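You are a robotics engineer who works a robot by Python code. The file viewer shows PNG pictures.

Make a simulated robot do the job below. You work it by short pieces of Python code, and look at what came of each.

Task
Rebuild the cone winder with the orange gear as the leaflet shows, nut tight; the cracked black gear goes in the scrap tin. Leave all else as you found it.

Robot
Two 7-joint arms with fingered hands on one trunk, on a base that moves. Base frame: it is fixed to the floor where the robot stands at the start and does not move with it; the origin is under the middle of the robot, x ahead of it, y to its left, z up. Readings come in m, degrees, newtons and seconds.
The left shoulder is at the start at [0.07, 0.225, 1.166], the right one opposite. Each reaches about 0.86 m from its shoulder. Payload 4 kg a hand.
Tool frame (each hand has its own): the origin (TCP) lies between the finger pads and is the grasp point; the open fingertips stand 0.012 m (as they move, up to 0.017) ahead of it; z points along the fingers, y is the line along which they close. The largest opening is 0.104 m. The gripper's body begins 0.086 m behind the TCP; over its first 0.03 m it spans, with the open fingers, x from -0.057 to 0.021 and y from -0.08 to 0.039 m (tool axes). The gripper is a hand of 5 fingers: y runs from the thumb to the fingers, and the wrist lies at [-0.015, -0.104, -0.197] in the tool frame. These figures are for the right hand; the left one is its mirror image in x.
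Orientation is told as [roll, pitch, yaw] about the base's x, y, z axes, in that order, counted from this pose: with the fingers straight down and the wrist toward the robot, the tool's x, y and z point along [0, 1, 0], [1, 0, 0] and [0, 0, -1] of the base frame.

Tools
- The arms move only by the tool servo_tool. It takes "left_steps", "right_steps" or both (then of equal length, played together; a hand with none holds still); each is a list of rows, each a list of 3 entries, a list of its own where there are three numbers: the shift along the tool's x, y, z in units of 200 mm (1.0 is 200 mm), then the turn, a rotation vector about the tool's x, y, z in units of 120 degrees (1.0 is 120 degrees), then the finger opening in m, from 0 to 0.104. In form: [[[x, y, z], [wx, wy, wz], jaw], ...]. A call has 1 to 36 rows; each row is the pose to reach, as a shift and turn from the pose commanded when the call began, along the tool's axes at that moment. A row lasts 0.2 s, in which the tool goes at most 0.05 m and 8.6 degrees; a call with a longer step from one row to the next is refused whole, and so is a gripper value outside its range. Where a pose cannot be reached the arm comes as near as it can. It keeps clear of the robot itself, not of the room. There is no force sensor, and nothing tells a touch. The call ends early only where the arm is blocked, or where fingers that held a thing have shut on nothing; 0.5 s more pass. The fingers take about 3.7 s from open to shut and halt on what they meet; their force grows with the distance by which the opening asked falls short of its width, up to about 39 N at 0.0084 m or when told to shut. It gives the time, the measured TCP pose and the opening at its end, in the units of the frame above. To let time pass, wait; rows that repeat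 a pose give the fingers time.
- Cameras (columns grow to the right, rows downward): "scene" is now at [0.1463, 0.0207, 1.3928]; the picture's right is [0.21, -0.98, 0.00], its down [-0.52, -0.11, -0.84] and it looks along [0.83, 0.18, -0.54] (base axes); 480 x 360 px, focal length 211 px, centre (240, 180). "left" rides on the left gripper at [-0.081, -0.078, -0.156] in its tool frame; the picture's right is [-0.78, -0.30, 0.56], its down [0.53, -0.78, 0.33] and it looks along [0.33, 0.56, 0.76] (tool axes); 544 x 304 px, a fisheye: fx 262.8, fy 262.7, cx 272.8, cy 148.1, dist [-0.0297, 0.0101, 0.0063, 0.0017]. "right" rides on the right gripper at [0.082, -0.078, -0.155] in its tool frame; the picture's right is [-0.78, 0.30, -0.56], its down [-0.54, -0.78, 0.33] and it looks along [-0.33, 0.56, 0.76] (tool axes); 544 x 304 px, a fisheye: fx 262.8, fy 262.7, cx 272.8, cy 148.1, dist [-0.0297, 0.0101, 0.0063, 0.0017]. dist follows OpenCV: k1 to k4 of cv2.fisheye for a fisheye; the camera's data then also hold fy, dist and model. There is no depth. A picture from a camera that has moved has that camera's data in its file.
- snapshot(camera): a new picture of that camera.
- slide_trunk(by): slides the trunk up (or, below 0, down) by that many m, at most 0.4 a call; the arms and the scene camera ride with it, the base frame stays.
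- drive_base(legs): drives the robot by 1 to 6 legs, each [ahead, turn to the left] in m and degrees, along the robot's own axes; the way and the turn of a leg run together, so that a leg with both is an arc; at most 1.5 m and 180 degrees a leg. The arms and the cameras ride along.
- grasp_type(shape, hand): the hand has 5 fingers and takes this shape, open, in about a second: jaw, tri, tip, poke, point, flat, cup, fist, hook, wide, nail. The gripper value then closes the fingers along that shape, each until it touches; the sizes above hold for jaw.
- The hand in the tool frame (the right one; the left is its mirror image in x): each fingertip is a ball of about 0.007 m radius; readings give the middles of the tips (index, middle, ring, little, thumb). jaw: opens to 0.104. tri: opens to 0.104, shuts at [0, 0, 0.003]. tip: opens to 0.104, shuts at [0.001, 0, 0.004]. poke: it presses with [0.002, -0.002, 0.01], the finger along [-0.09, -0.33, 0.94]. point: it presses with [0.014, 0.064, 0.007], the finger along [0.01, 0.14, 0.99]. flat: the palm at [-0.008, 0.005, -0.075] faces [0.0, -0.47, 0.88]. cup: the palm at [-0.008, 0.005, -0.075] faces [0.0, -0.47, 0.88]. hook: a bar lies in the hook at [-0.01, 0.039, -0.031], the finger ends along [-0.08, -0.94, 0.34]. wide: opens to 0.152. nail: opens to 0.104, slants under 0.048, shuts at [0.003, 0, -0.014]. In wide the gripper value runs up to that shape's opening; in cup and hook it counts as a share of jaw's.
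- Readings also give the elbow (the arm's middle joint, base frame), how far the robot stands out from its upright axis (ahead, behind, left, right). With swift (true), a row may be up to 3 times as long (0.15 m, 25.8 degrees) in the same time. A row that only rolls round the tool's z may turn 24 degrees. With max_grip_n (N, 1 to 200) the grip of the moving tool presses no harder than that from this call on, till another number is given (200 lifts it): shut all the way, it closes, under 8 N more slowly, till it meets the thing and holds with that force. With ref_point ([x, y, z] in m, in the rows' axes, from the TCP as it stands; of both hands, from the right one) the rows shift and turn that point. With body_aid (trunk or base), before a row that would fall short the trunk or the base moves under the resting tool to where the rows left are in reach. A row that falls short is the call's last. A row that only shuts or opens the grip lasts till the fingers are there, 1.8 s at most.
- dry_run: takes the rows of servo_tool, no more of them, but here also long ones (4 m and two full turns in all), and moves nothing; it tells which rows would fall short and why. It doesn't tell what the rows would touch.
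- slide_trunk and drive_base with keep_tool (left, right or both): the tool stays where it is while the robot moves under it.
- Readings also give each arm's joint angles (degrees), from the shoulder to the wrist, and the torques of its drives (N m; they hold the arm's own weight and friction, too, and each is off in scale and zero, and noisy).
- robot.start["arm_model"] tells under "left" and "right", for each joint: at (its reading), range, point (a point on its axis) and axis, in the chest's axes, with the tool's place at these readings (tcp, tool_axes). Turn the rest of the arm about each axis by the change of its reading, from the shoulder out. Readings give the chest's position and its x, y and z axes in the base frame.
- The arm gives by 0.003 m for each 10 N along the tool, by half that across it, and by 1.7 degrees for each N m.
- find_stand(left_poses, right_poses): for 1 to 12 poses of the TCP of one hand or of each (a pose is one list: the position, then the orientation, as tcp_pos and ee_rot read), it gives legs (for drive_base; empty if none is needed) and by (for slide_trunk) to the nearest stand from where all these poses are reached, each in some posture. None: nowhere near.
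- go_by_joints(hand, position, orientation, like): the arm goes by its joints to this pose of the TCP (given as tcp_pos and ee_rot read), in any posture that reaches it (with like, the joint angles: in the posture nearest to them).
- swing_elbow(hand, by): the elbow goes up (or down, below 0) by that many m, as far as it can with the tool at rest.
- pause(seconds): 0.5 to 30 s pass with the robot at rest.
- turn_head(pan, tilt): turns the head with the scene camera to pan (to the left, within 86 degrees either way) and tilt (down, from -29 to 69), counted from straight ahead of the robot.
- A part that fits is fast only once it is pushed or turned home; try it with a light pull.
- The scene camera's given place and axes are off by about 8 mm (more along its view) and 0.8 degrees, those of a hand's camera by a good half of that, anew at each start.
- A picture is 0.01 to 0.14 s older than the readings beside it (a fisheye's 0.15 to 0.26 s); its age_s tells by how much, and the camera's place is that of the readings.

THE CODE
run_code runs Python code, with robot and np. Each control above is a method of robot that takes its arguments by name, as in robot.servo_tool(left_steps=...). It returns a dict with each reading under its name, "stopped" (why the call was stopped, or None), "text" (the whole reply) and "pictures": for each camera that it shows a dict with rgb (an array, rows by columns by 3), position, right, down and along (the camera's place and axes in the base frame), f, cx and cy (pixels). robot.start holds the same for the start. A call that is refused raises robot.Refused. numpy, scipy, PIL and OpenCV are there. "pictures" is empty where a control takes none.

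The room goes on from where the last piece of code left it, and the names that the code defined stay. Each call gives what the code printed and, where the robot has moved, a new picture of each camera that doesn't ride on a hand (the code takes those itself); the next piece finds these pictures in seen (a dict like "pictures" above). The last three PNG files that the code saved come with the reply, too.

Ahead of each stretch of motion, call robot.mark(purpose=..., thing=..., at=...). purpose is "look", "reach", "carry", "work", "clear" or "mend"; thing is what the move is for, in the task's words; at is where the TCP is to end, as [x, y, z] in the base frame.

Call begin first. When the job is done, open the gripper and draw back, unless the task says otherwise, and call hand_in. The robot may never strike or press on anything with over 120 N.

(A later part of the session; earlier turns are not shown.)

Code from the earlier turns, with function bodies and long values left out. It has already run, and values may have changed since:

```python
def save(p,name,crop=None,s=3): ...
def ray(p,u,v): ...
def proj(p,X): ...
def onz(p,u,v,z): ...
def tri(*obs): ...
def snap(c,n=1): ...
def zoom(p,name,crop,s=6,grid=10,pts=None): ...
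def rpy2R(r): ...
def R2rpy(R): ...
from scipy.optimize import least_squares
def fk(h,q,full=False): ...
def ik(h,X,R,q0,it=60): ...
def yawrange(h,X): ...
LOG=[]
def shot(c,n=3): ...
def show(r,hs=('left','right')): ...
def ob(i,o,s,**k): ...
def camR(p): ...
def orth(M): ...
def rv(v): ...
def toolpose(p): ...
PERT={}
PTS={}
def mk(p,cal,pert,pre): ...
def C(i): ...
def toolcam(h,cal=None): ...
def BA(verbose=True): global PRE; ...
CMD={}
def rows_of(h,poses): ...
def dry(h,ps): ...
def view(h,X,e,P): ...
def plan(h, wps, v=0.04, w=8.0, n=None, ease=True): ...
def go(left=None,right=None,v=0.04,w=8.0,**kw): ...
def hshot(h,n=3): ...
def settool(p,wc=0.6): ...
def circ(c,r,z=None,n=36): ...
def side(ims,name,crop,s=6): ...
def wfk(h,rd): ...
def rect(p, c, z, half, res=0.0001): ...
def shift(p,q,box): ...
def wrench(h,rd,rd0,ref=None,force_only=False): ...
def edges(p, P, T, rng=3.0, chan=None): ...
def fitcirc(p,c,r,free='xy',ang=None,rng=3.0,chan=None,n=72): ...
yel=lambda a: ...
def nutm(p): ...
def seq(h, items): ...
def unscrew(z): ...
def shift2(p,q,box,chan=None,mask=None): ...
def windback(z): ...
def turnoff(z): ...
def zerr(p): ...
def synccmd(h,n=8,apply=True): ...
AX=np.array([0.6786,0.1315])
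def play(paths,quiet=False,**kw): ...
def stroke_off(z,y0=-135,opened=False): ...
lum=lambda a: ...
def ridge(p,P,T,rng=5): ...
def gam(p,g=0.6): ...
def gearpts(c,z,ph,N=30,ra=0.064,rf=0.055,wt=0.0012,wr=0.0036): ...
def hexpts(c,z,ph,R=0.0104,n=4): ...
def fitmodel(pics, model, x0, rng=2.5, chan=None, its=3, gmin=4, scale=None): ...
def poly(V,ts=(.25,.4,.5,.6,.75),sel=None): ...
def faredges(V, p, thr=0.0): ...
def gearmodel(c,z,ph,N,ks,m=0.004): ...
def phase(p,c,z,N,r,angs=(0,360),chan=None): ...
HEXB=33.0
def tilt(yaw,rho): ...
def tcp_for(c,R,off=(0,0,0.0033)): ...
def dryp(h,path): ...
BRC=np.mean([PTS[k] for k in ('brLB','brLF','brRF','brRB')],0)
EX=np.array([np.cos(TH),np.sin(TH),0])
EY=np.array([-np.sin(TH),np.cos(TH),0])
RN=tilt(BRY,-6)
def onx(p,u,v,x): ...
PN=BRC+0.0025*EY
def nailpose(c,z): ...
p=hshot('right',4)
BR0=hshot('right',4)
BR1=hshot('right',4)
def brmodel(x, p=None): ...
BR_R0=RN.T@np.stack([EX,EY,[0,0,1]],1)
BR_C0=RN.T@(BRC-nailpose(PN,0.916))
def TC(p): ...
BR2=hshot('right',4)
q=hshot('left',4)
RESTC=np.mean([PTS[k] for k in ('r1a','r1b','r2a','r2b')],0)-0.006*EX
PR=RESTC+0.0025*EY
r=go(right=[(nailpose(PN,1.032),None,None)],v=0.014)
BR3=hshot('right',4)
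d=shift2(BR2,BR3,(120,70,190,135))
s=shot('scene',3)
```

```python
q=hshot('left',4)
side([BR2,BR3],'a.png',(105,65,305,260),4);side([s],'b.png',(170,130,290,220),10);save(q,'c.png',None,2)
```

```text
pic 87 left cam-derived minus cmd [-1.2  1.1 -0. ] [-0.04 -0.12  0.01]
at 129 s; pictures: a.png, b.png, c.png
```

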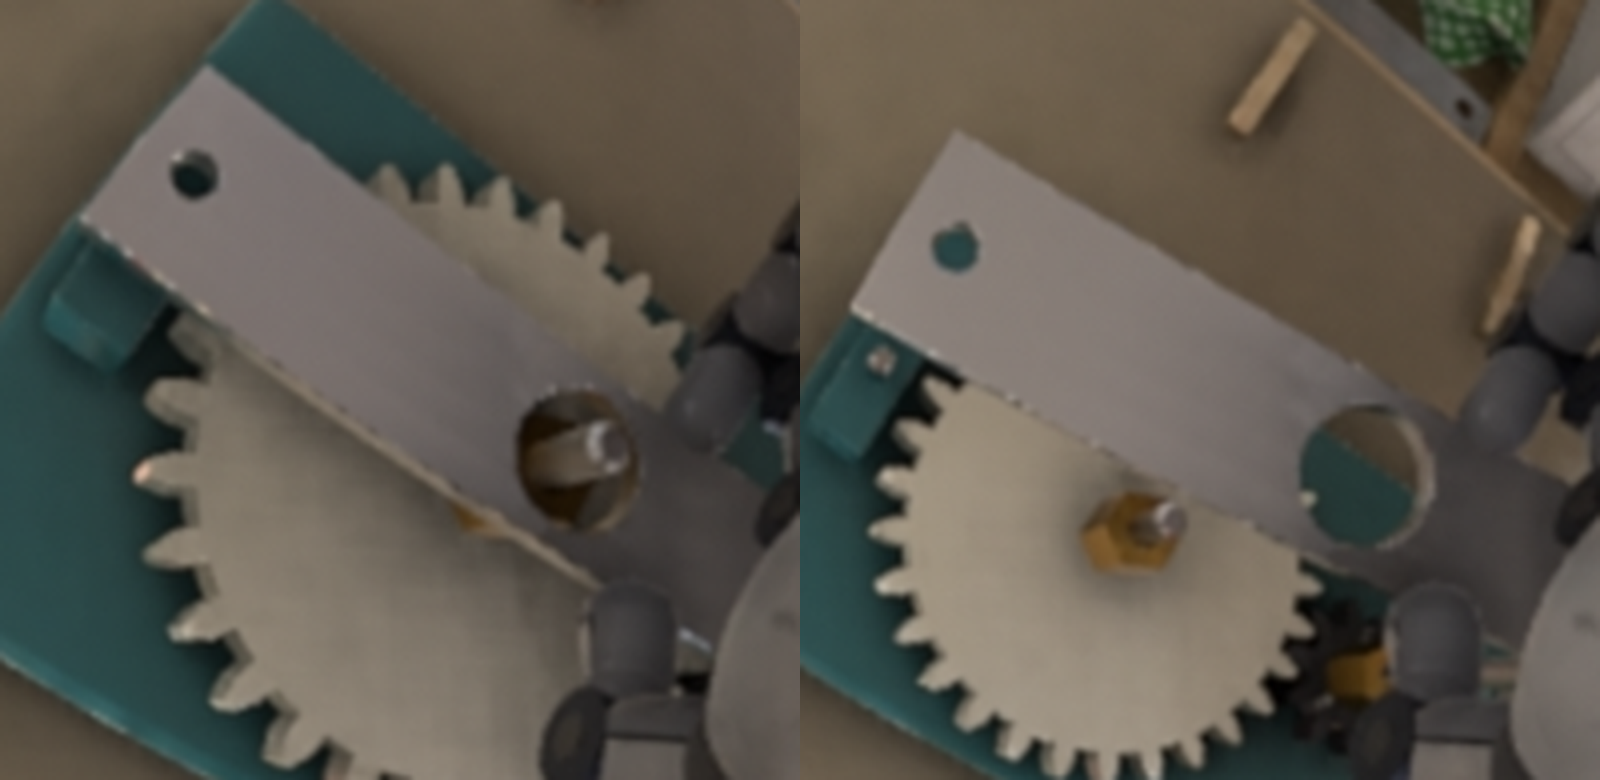

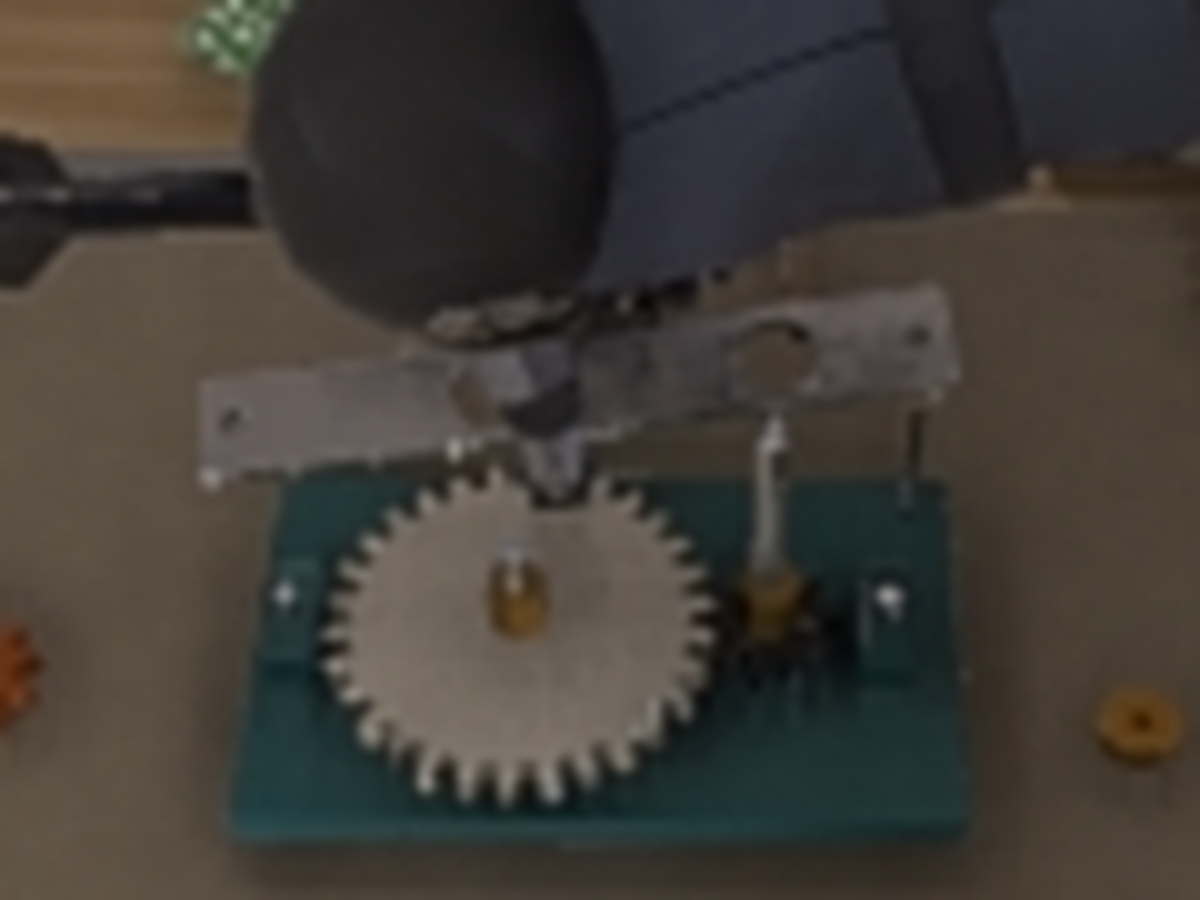

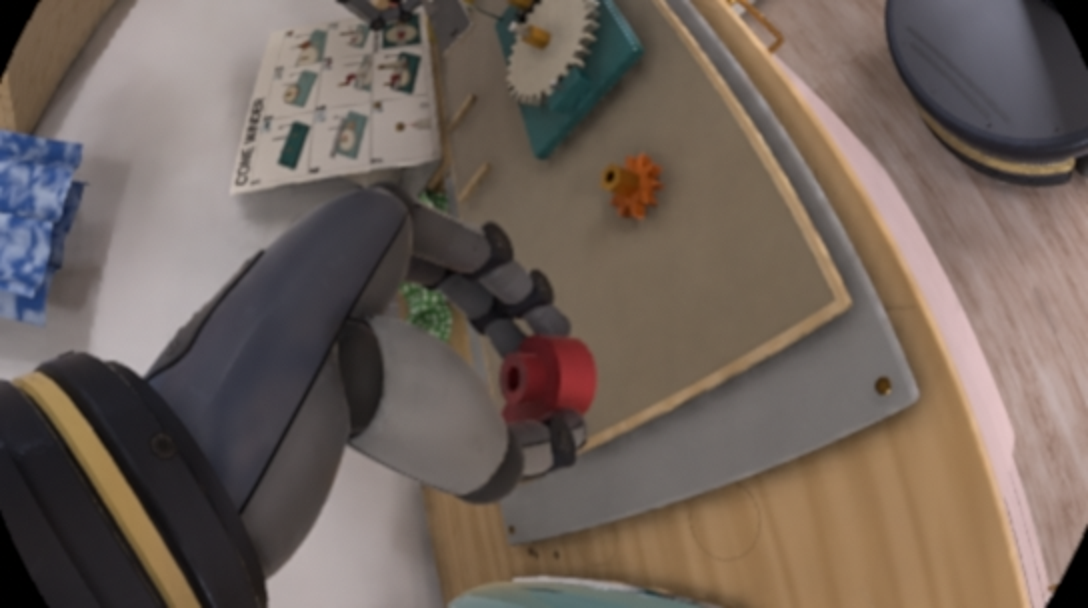

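```python
BRM=dict(LB=[0.016,0.1077,0],LF=[-0.016,0.1077,0],RB=[0.016,-0.1077,0],RF=[-0.016,-0.1077,0],hL=[0,0.0976,0],hR=[0,-0.0976,0],HL=[0,0.022,0],HR=[0,-0.058,0])
def px(o,s,**k): return {n:(o[0]+X/s-.5,o[1]+Y/s-.5) for n,(X,Y) in k.items()}
RB0=np.stack([EX,EY,[0,0,1]],1)
def brpose(obs,c0):
    def f(x):
        R=RB0@rv(x[3:]);return np.concatenate([(proj(p,x[:3]+R@np.array(BRM[n]))[0]-uv) for p,d in obs for n,uv in d.items()])
    s=least_squares(f,np.r_[c0,0,0,0]);print('centre',s.x[:3],'turn about x(pitch along), y(roll), z',np.degrees(s.x[3:]).round(1),'rms',s.fun.std().round(2))
    return s.x[:3],RB0@rv(s.x[3:])
settool(BR3,.4);PERT[s['id']]=PERT[9]
c,R=brpose([(C(BR3),px((105,65),4,LB=(157,129),LF=(50,308),hL=(156,247),HL=(567,472))),(C(s),px((170,130),10,LB=(201,381),LF=(203,478),RB=(940,285),RF=(961,380),hL=(232,420),hR=(918,333),HR=(778,357)))],[*BRC[:2],1.03])
print({k:(c+R@np.array(v)).round(4).tolist() for k,v in BRM.items()})
```

```text
centre [0.6714 0.1869 1.026 ] turn about x(pitch along), y(roll), z [ -4.2 -11.4   5.8] rms 0.38
{'LB': [0.6587, 0.2949, 1.0202], 'LF': [0.6285, 0.2863, 1.014], 'RB': [0.7144, 0.0876, 1.038], 'RF': [0.6842, 0.079, 1.0318], 'hL': [0.6462, 0.2809, 1.0179], 'hR': [0.6967, 0.093, 1.0341], 'HL': [0.6658, 0.2081, 1.0242], 'HR': [0.6865, 0.1311, 1.0308]}
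at 129 s; pictures: none, as the robot has not moved
```

```python
settool(BR2,.4);PERT[83]=PERT[9]
c2,R2=brpose([(C(BR2),px((105,65),4,LB=(209,65),LF=(80,218),hL=(195,173),HL=(580,460))),(C(83),px((180,160),7,LB=(110,157),LF=(99,215),RB=(578,153),RF=(583,220),hL=(126,185),hR=(558,185),HR=(469,187)))],[*BRC[:2],0.94])
p=hshot('right',4);print(shift2(BR3,p,(110,90,180,150)),shift2(BR3,p,(225,160,275,240)))
side([BR2,BR3],'a.png',(225,140,310,255),8)
```

```text
centre [0.6688 0.1877 0.9386] turn about x(pitch along), y(roll), z [-2.7 -6.2 -1.4] rms 0.36
pic 88 right cam-derived minus cmd [ 1.1 -1.4 -0.8] [-0.11  0.12  0.01]
[ 0. -0.  1.] [-0.  0.  1.]
at 129 s; pictures: a.png
```

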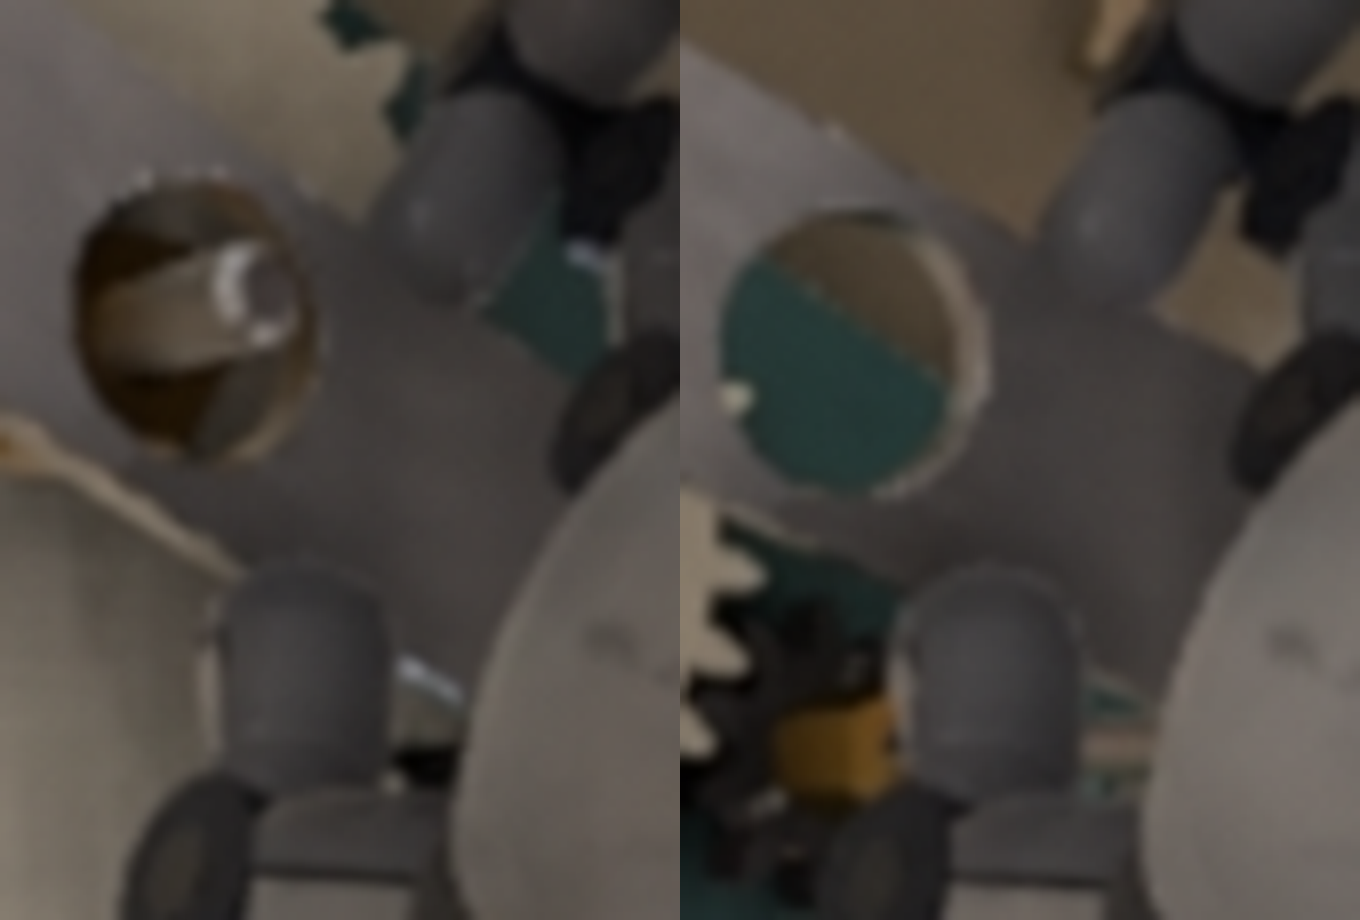

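```python
X0,R0_,_=CMD['right']
Q=rv([0,0,np.radians(-5.8)])@rv(EX*np.radians(3.0))
cin=R0_.T@(c-X0);R1=Q@R0_
def brat(cxy,z): return np.array([cxy[0],cxy[1],z])-R1@cin
robot.mark(purpose='carry',thing='bridge',at=brat(RESTC,0.8975).tolist())
path=seq('right',[([(X0+0.04*EX+[0,0,0.002],None,None),(brat(BRC+0.105*EX,1.005),R1,None),(brat(RESTC-0.02*EX,0.945),None,None),(brat(RESTC,0.912),None,None)],dict(v=0.038)),([(brat(RESTC,0.8985),None,None)],dict(v=0.007))])
print(len(path))
r=play({'right':path});print(r['right_fingertips'])
p=hshot('right',4);print(zerr(p));s2=shot('scene',3);settool(p,.4);q=hshot('left',4)
side([s2],'a.png',(170,110,290,200),8);side([q],'b.png',(180,10,290,130),8);zoom(C(p),'c.png',(100,40,400,280),4,20,np.array([PTS[k] for k in ('r1a','r1b','r2a','r2b')]))
```

```text
9
right t 131.6 cmd [0.8354 0.2078 0.8907] [-3.   0.   3.8] err mm [ 1.6 -0.5  0.4] deg [-0.19 -0.11 -0.04] w 0.0242 
   q [78.1, 0.6, -110.7, 50.3, -127.3, 57.3, -98.6] tau [29.41, -1.67, 2.81, -1.83, -1.47, 0.18, 0.11] chest z 1.2862
[[0.003, 0.0183, -0.0141], [-0.0089, -0.0027, -0.0594], [-0.0253, -0.0044, -0.066], [-0.0371, -0.0054, -0.0712], [0.0022, -0.0216, -0.0144]]
pic 89 right cam-derived minus cmd [ 1.5  0.1 -0.9] [-0.18  0.01 -0.01]
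-2.9532247365793296e-05
pic 91 left cam-derived minus cmd [-1.2  1.   0.1] [-0.04 -0.12  0.01]
at 132 s; pictures: scene, a.png, b.png, c.png
```

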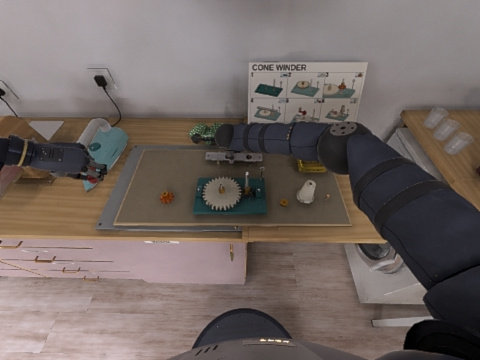

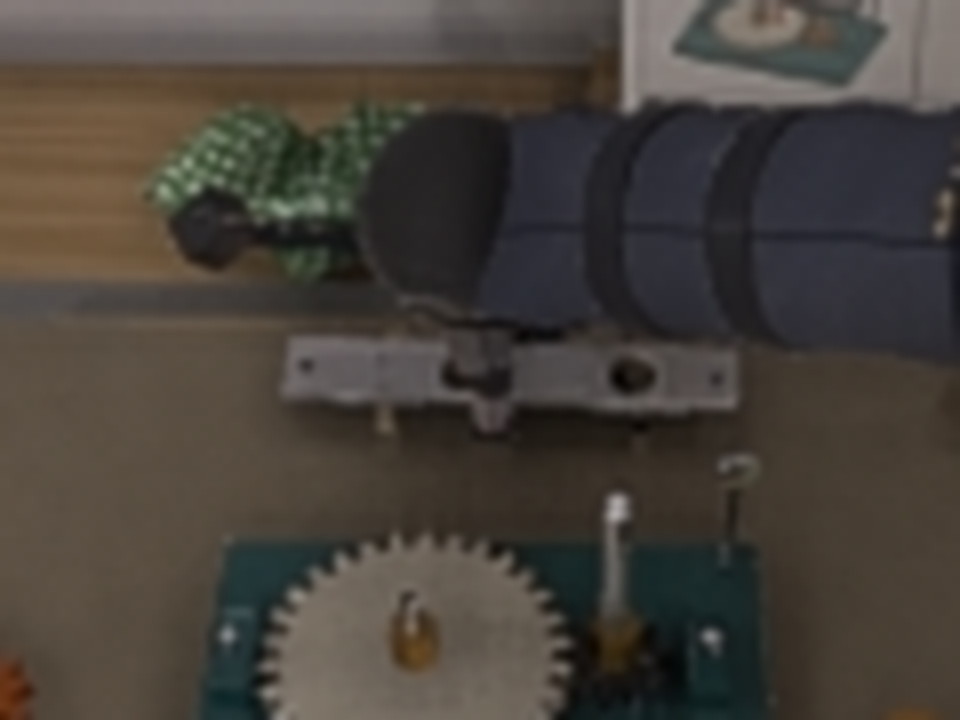

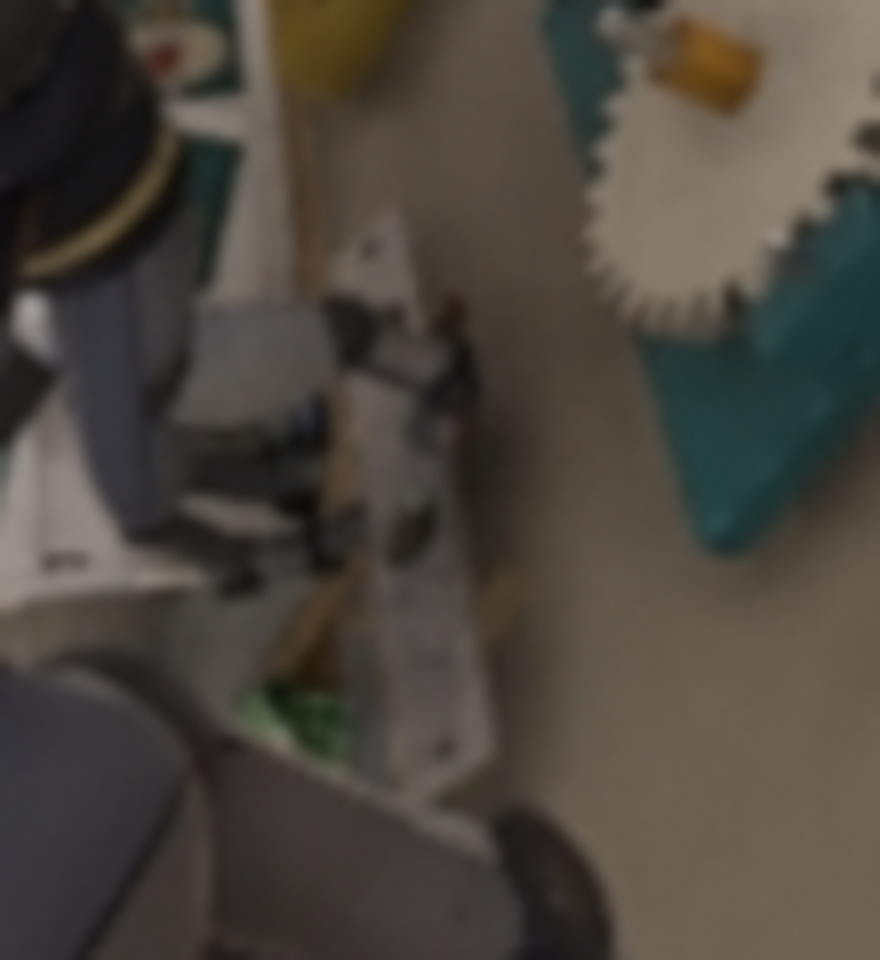

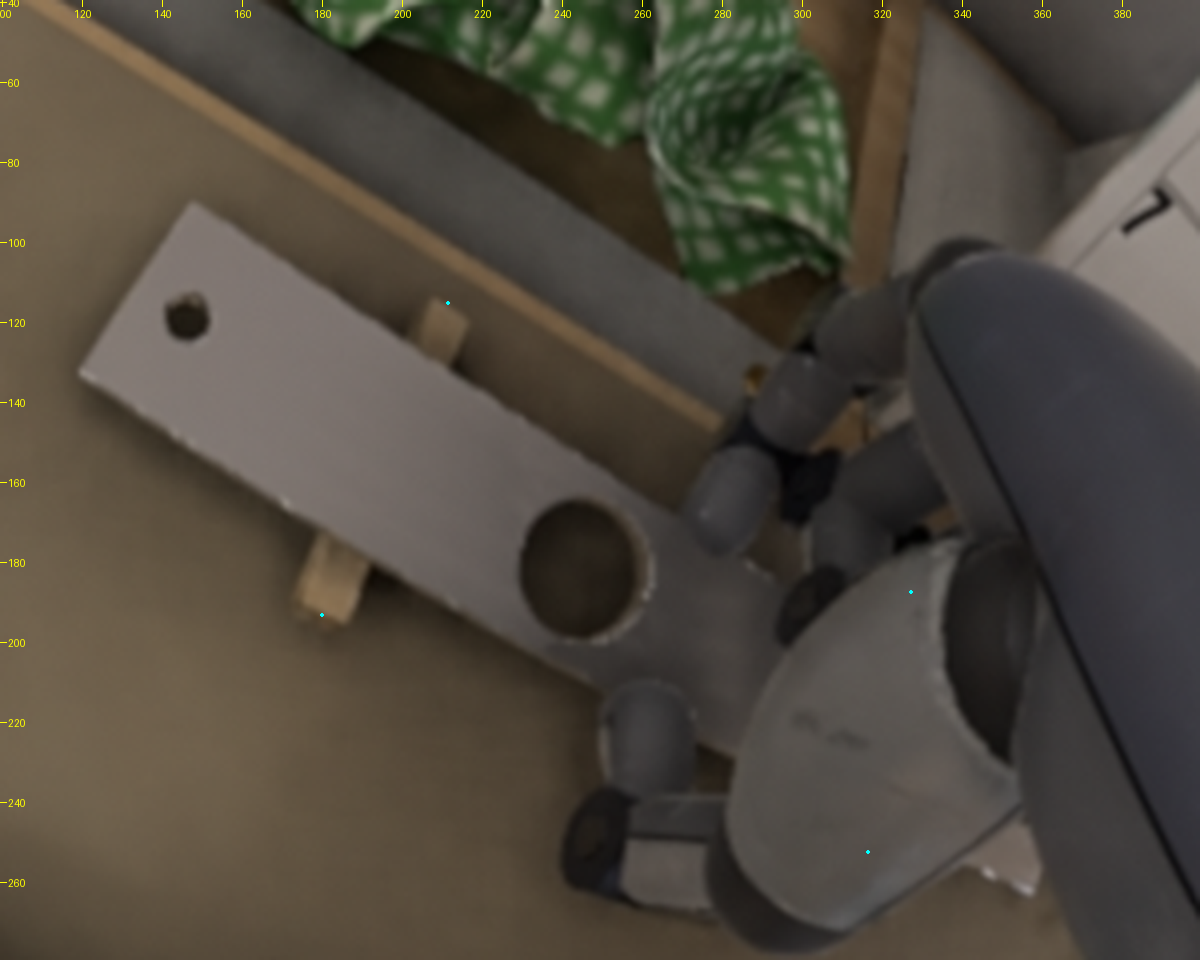

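```python
X0=CMD['right'][0].copy()
robot.mark(purpose='clear',thing='bridge',at=(X0+[-0.03,0,0.15]).tolist())
r=play({'right':seq('right',[([(X0-[0,0,0.0025],None,None)],{}),([(None,None,0.046)],{})])})
p0=hshot('right',4);settool(p0,.4)
r=go(right=[(X0+[0,0,0.04],None,None),([0.81,0.19,1.0],tilt(-8,3),None),([0.77,0.17,1.05],tilt(-22,10),None)],v=0.03)
r=robot.grasp_type(shape='tri',hand='right');LAST=r;CMD['right'][2]=0.104
p=hshot('right',5);settool(p,.4)
save(p0,'a.png',None,2);save(p,'b.png',None,2);zoom(gam(C(p),.7),'c.png',(60,120,320,304),5)
```

```text
right t 133.2 cmd [0.8354 0.2078 0.8882] [-3.   0.   3.8] err mm [ 1.1  0.9 -0.6] deg [-0.19 -0.11 -0.04] w 0.0459 
   q [77.8, 0.4, -110.8, 49.9, -127.4, 57.1, -98.5] tau [27.23, -1.87, 2.56, -2.01, -1.15, 0.14, 0.06] chest z 1.2862
pic 92 right cam-derived minus cmd [ 2.3 -1.4  0.3] [-0.18 -0.12  0.04]
right t 135.3 cmd [0.77 0.17 1.05] [ 10.   0. -22.] err mm [ 0.3 -0.9  0. ] deg [ 0.33 -0.24 -0.1 ] w 0.0459 
   q [93.7, 16.1, -102.6, 89.5, -124.5, 84.9, -61.0] tau [25.77, -1.2, 4.28, -1.8, -1.22, 0.46, 0.0] chest z 1.2862
pic 93 right cam-derived minus cmd [ 0.9 -1.1  0.8] [ 0.09 -0.05 -0.05]
at 136 s; pictures: scene, a.png, b.png, c.png
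```

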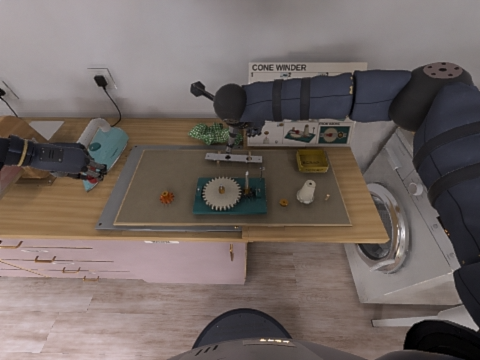

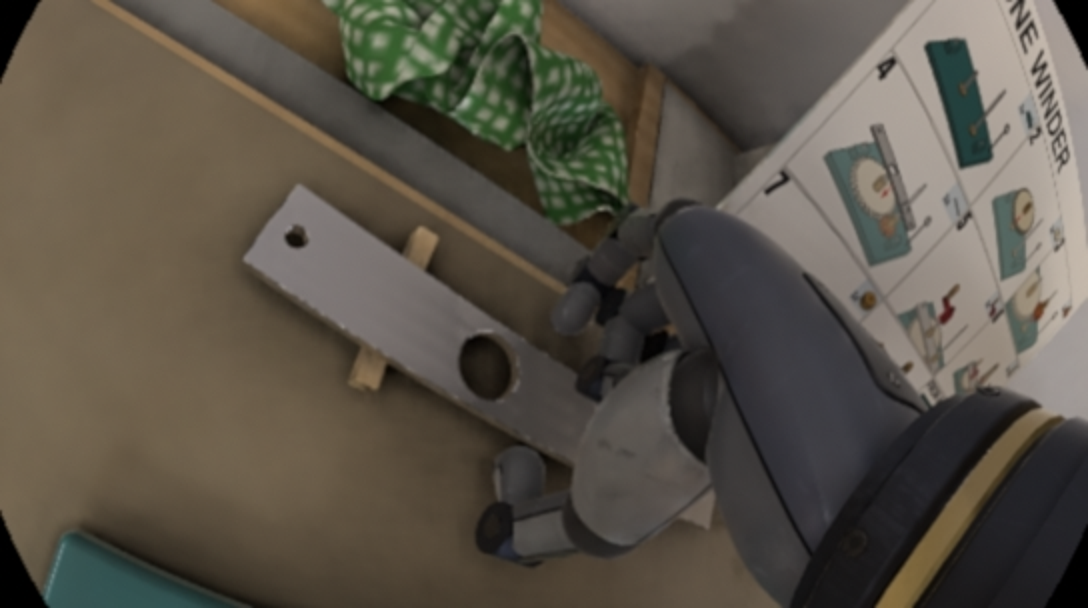

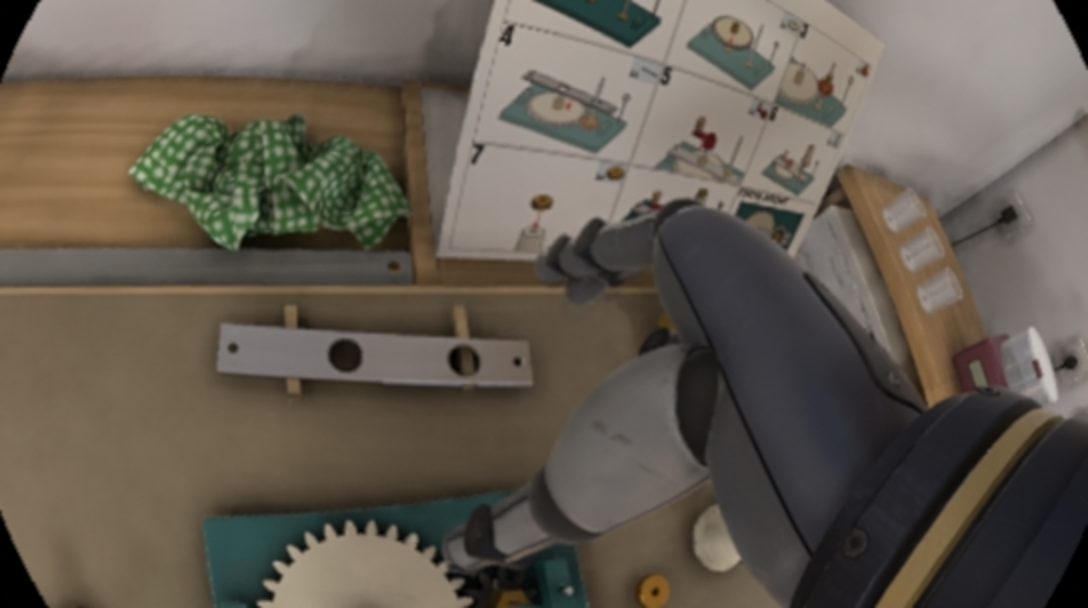

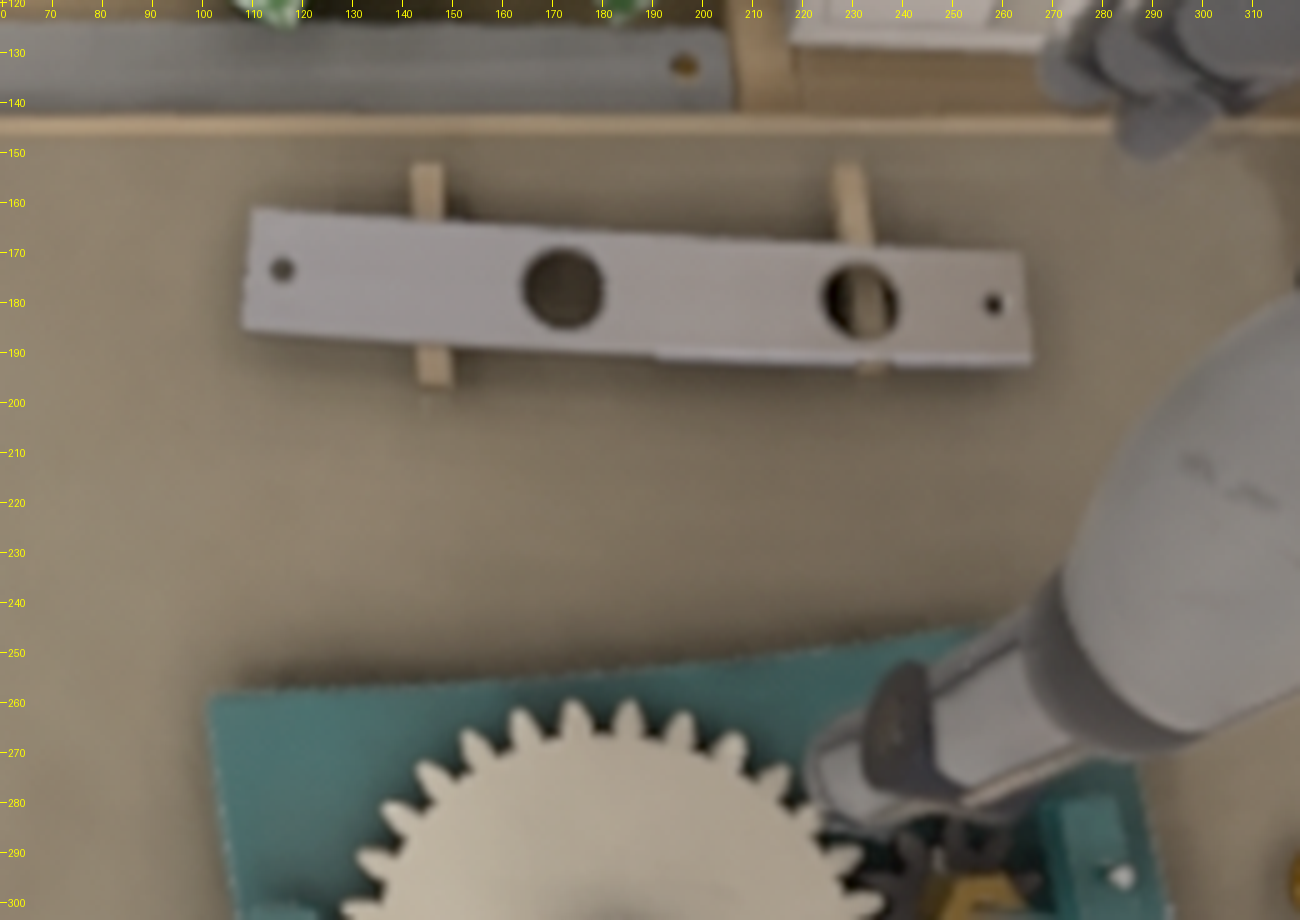

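```python
BRREST=p
RG=tilt(-57,27)
def gpose(z,R=None,c=None):
    c=AX if c is None else c
    return tcp_for([c[0],c[1],z],RG if R is None else R,(0,-0.0005,0.0033))
dryp('right',plan('right',[(gpose(1.04),RG,0.04),(gpose(0.922),RG,0.028)]))
robot.mark(purpose='reach',thing='cracked black gear',at=gpose(0.922).tolist())
r=play({'right':seq('right',[([(gpose(1.045)+[0.012,0.005,0],RG,0.04),(gpose(1.025),RG,0.04)],dict(v=0.025,w=6)),([(gpose(0.975),RG,0.034)],dict(v=0.014))])})
p=hshot('right',6);settool(p,.4);q=hshot('left',3);s=shot('scene',3)
zoom(gam(C(p),.6),'a.png',(170,120,350,300),6,10,np.vstack([hexpts(AX,0.929,HEXB,0.0107),[[*AX,1.011]]]));save(p,'b.png',None,2);side([s],'c.png',(170,130,290,240),8)
```

```text
every row is in reach
right t 139.8 cmd [0.6776 0.1303 0.9779] [ 27.   0. -57.] err mm [-1.9 -0.3 -0.3] deg [-0.08 -0.05 -0.1 ] w 0.0347 
   q [88.4, 10.4, -114.4, 104.8, -127.4, 101.2, 1.0] tau [22.27, -0.97, 3.56, -0.79, -0.98, 1.06, 0.03] chest z 1.289
pic 94 right cam-derived minus cmd [ 0.4 -0.  -1. ] [ 0.03 -0.16  0.02]
pic 95 left cam-derived minus cmd [-1.5  1.   0.2] [-0.02 -0.13  0.01]
at 140 s; pictures: scene, a.png, b.png, c.png
```

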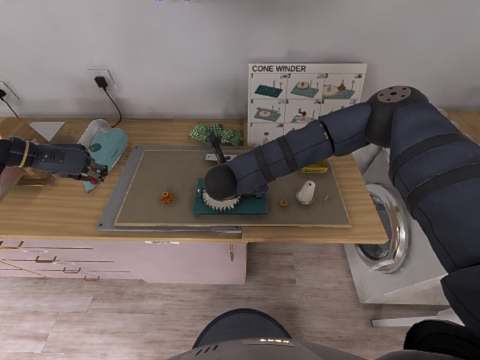

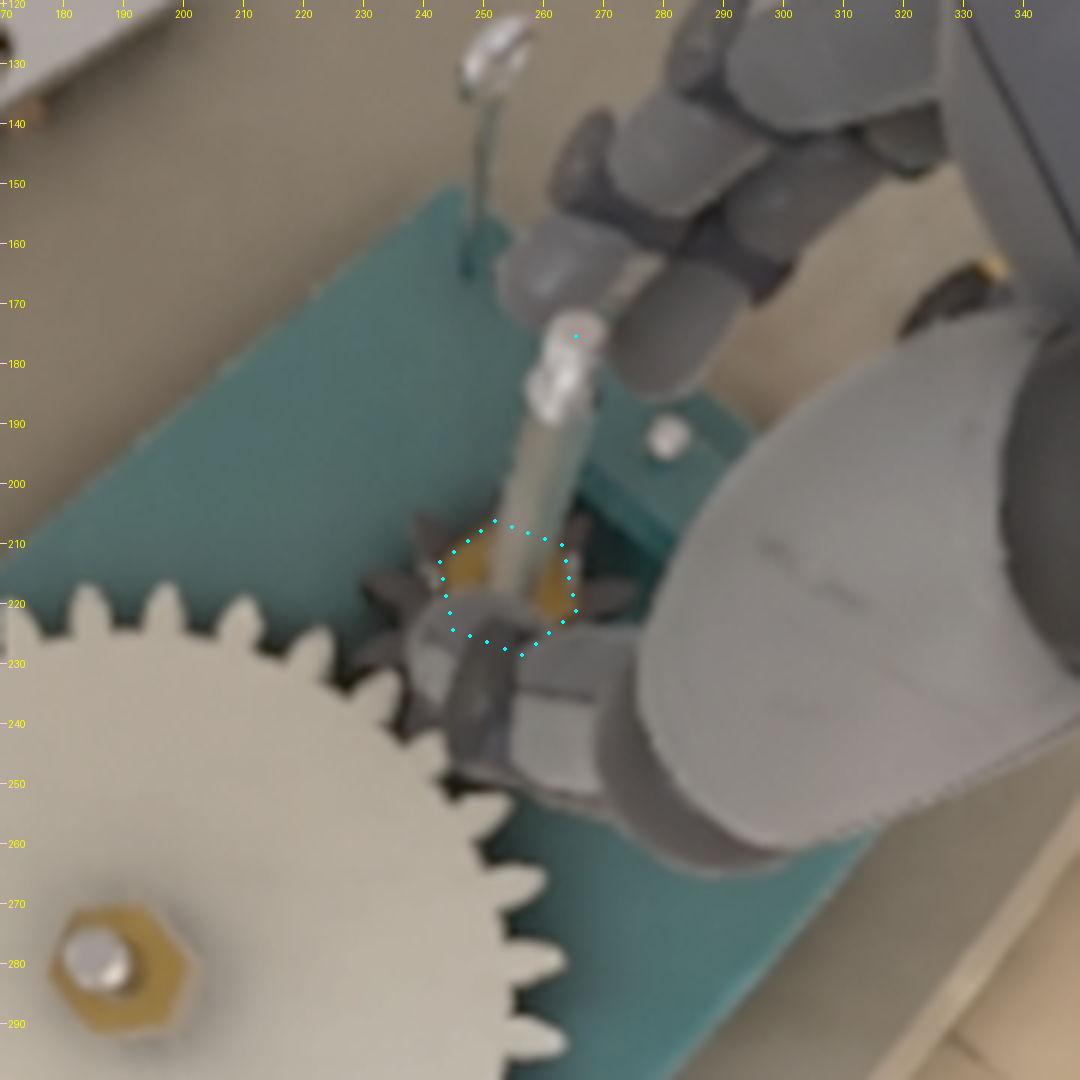

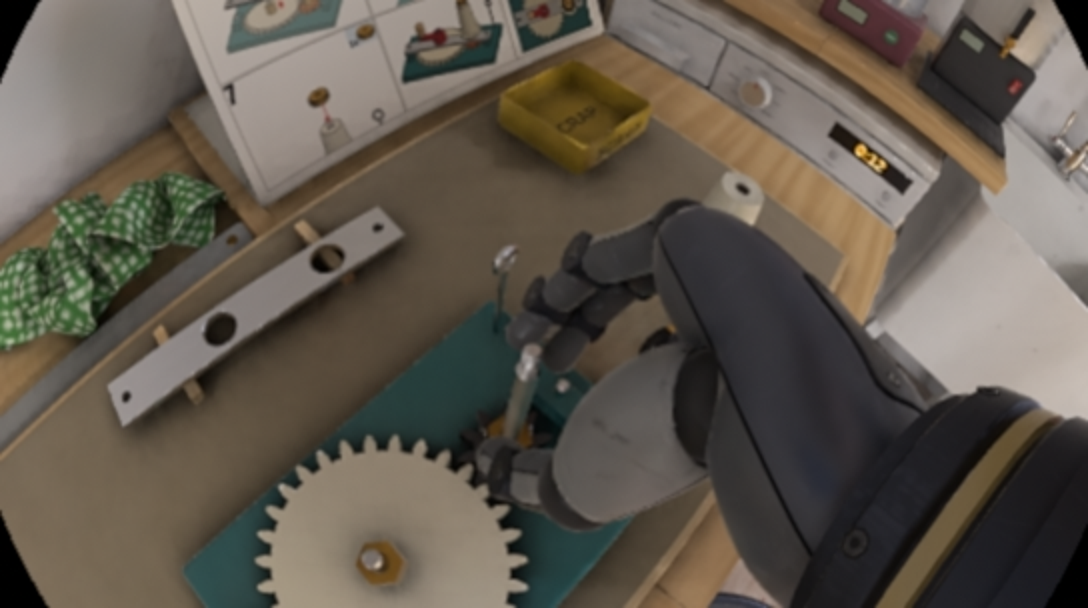

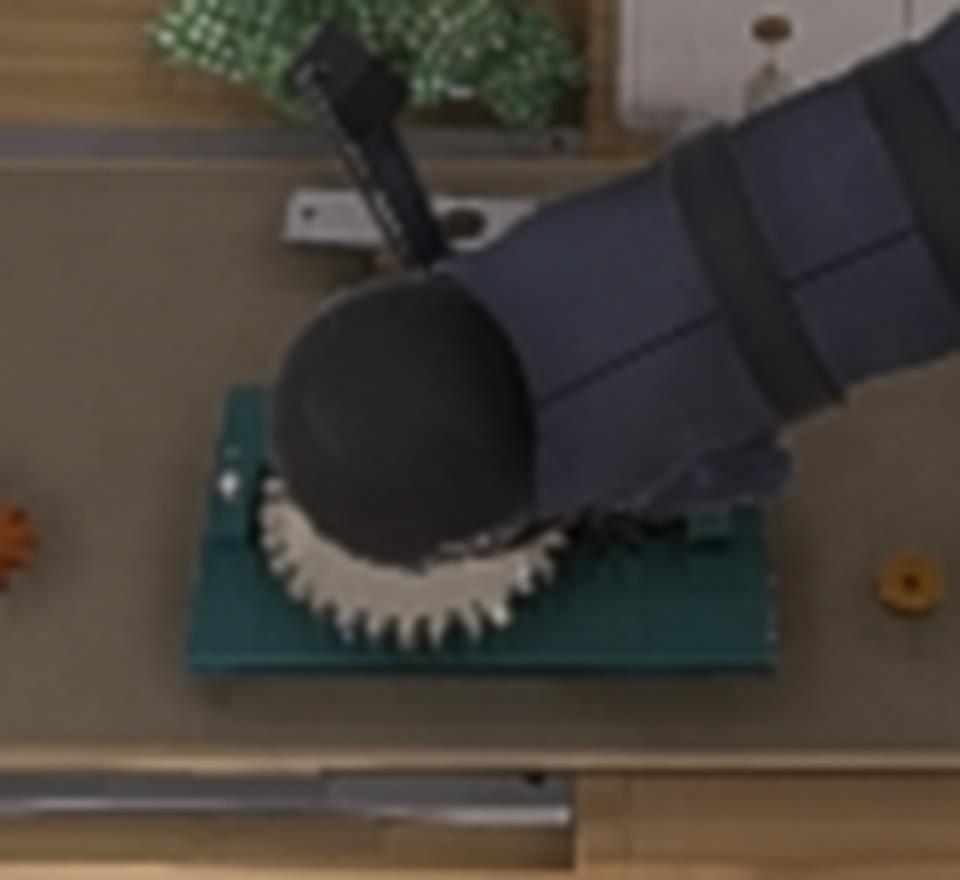

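```python
GPRE=p
r=go(right=[(gpose(0.9228),RG,0.028)],v=0.013);print(r['right_fingertips'])
G0=hshot('right',5);print(zerr(G0));settool(G0,.3)
assert zerr(G0)<0.002
r=go(right=[(None,None,0.006)],max_grip_n=14);print(r['right_fingertips'])
G1=hshot('right',5)
robot.mark(purpose='work',thing='cracked black gear',at=gpose(1.05).tolist())
r=go(right=[(gpose(0.942),RG,None)],v=0.007);print(r['right_fingertips'])
G2=hshot('right',5);print(zerr(G2))
side([gam(x,.6) for x in (G0,G1,G2)],'a.png',(210,100,310,250),5)
```

```text
right t 141.2 cmd [0.6776 0.1303 0.9257] [ 27.   0. -57.] err mm [0.9 0.4 2. ] deg [-0.2  -0.25  0.  ] w 0.0273 
   q [83.2, 8.4, -118.2, 99.6, -131.8, 97.7, 2.5] tau [19.84, -1.43, 2.42, -0.69, -0.29, 0.71, -0.01] chest z 1.2891
[[0.0088, 0.02, 0.0038], [-0.008, 0.021, 0.0041], [-0.0243, -0.0064, -0.0549], [-0.0369, -0.0081, -0.0623], [-0.0001, -0.0224, 0.0028]]
pic 97 right cam-derived minus cmd [0.4 1.  0.8] [-0.17 -0.24 -0.01]
0.0012001877991779653
right t 142.3 cmd [0.6776 0.1303 0.9257] [ 27.   0. -57.] err mm [0.1 1.4 0.2] deg [-0.17 -0.11 -0.  ] w 0.017 
   q [83.1, 8.4, -118.3, 99.5, -131.8, 97.5, 2.5] tau [21.24, 0.27, 2.69, -0.81, -0.51, 1.34, 0.01] chest z 1.2889
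[[0.008, 0.0133, 0.0034], [-0.0074, 0.0142, 0.0034], [-0.025, -0.0076, -0.061], [-0.0362, -0.008, -0.0673], [0.0011, -0.0128, 0.0026]]
pic 98 right cam-derived minus cmd [ 0.2  0.6 -0.8] [-0.07 -0.04  0.07]
right t 143.5 cmd [0.6776 0.1303 0.9449] [ 27.   0. -57.] err mm [ 0.4 -0.3 -0.4] deg [-0.11  0.17 -0.  ] w 0.0167 
   q [85.0, 9.2, -116.9, 101.5, -130.3, 98.7, 1.9] tau [23.07, 0.58, 2.97, -1.08, -0.66, 1.89, 0.02] chest z 1.2899
[[0.008, 0.0133, 0.0034], [-0.0074, 0.0142, 0.0034], [-0.0249, -0.0051, -0.0649], [-0.0367, -0.0059, -0.0698], [0.0011, -0.0128, 0.0026]]
pic 99 right cam-derived minus cmd [ 1.3  1.4 -1.8] [0.09 0.07 0.03]
-0.0009824285359331109
at 144 s; pictures: scene, a.png
```

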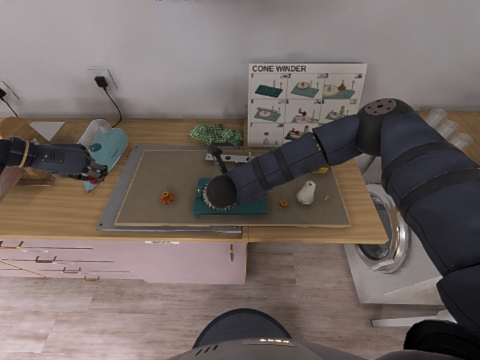

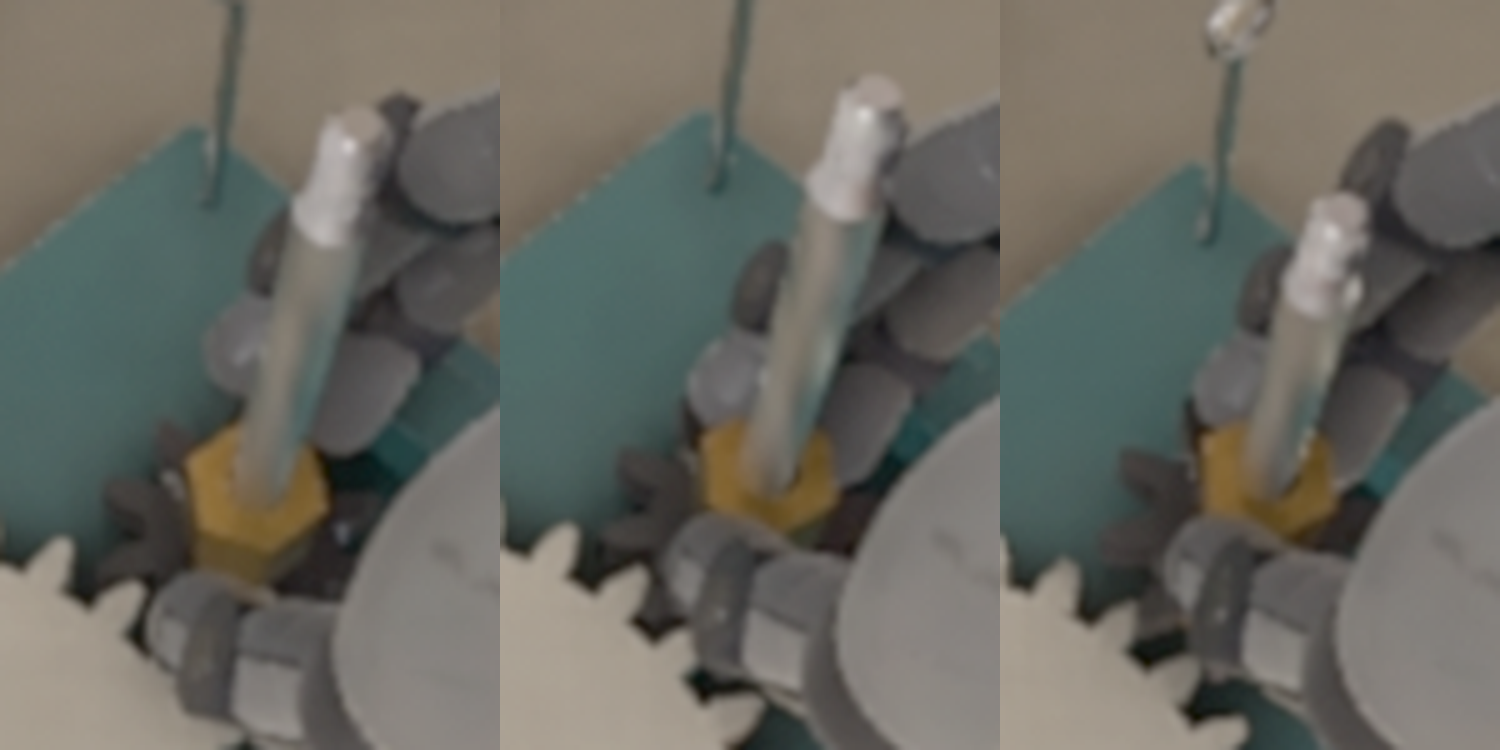

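```python
r=go(right=[(gpose(1.05),RG,None)],v=0.016);print(r['right_fingertips'])
G3=hshot('right',5);settool(G3,.4)
side([gam(x,.6) for x in (G2,G3)],'a.png',(190,130,310,304),5)
zoom(C(12),'b.png',(175,25,265,105),9);zoom(C(GPRE),'c.png',(240,20,335,95),9)
```

```text
right t 145.6 cmd [0.6776 0.1303 1.0529] [ 27.   0. -57.] err mm [-0.1  0.4 -0.8] deg [-0.08 -0.05 -0.  ] w 0.0165 
   q [98.2, 12.1, -109.7, 109.3, -118.0, 104.1, -1.7] tau [22.86, -0.66, 3.62, -1.44, -1.11, 0.97, 0.05] chest z 1.2843
[[0.0085, 0.0124, 0.0029], [-0.0092, 0.0144, 0.0039], [-0.0256, -0.0049, -0.0665], [-0.037, -0.0056, -0.07], [-0.001, -0.0129, 0.0025]]
pic 100 right cam-derived minus cmd [ 0.2 -0.4 -1. ] [ 0.08  0.04 -0.05]
at 146 s; pictures: scene, a.png, b.png, c.png
```

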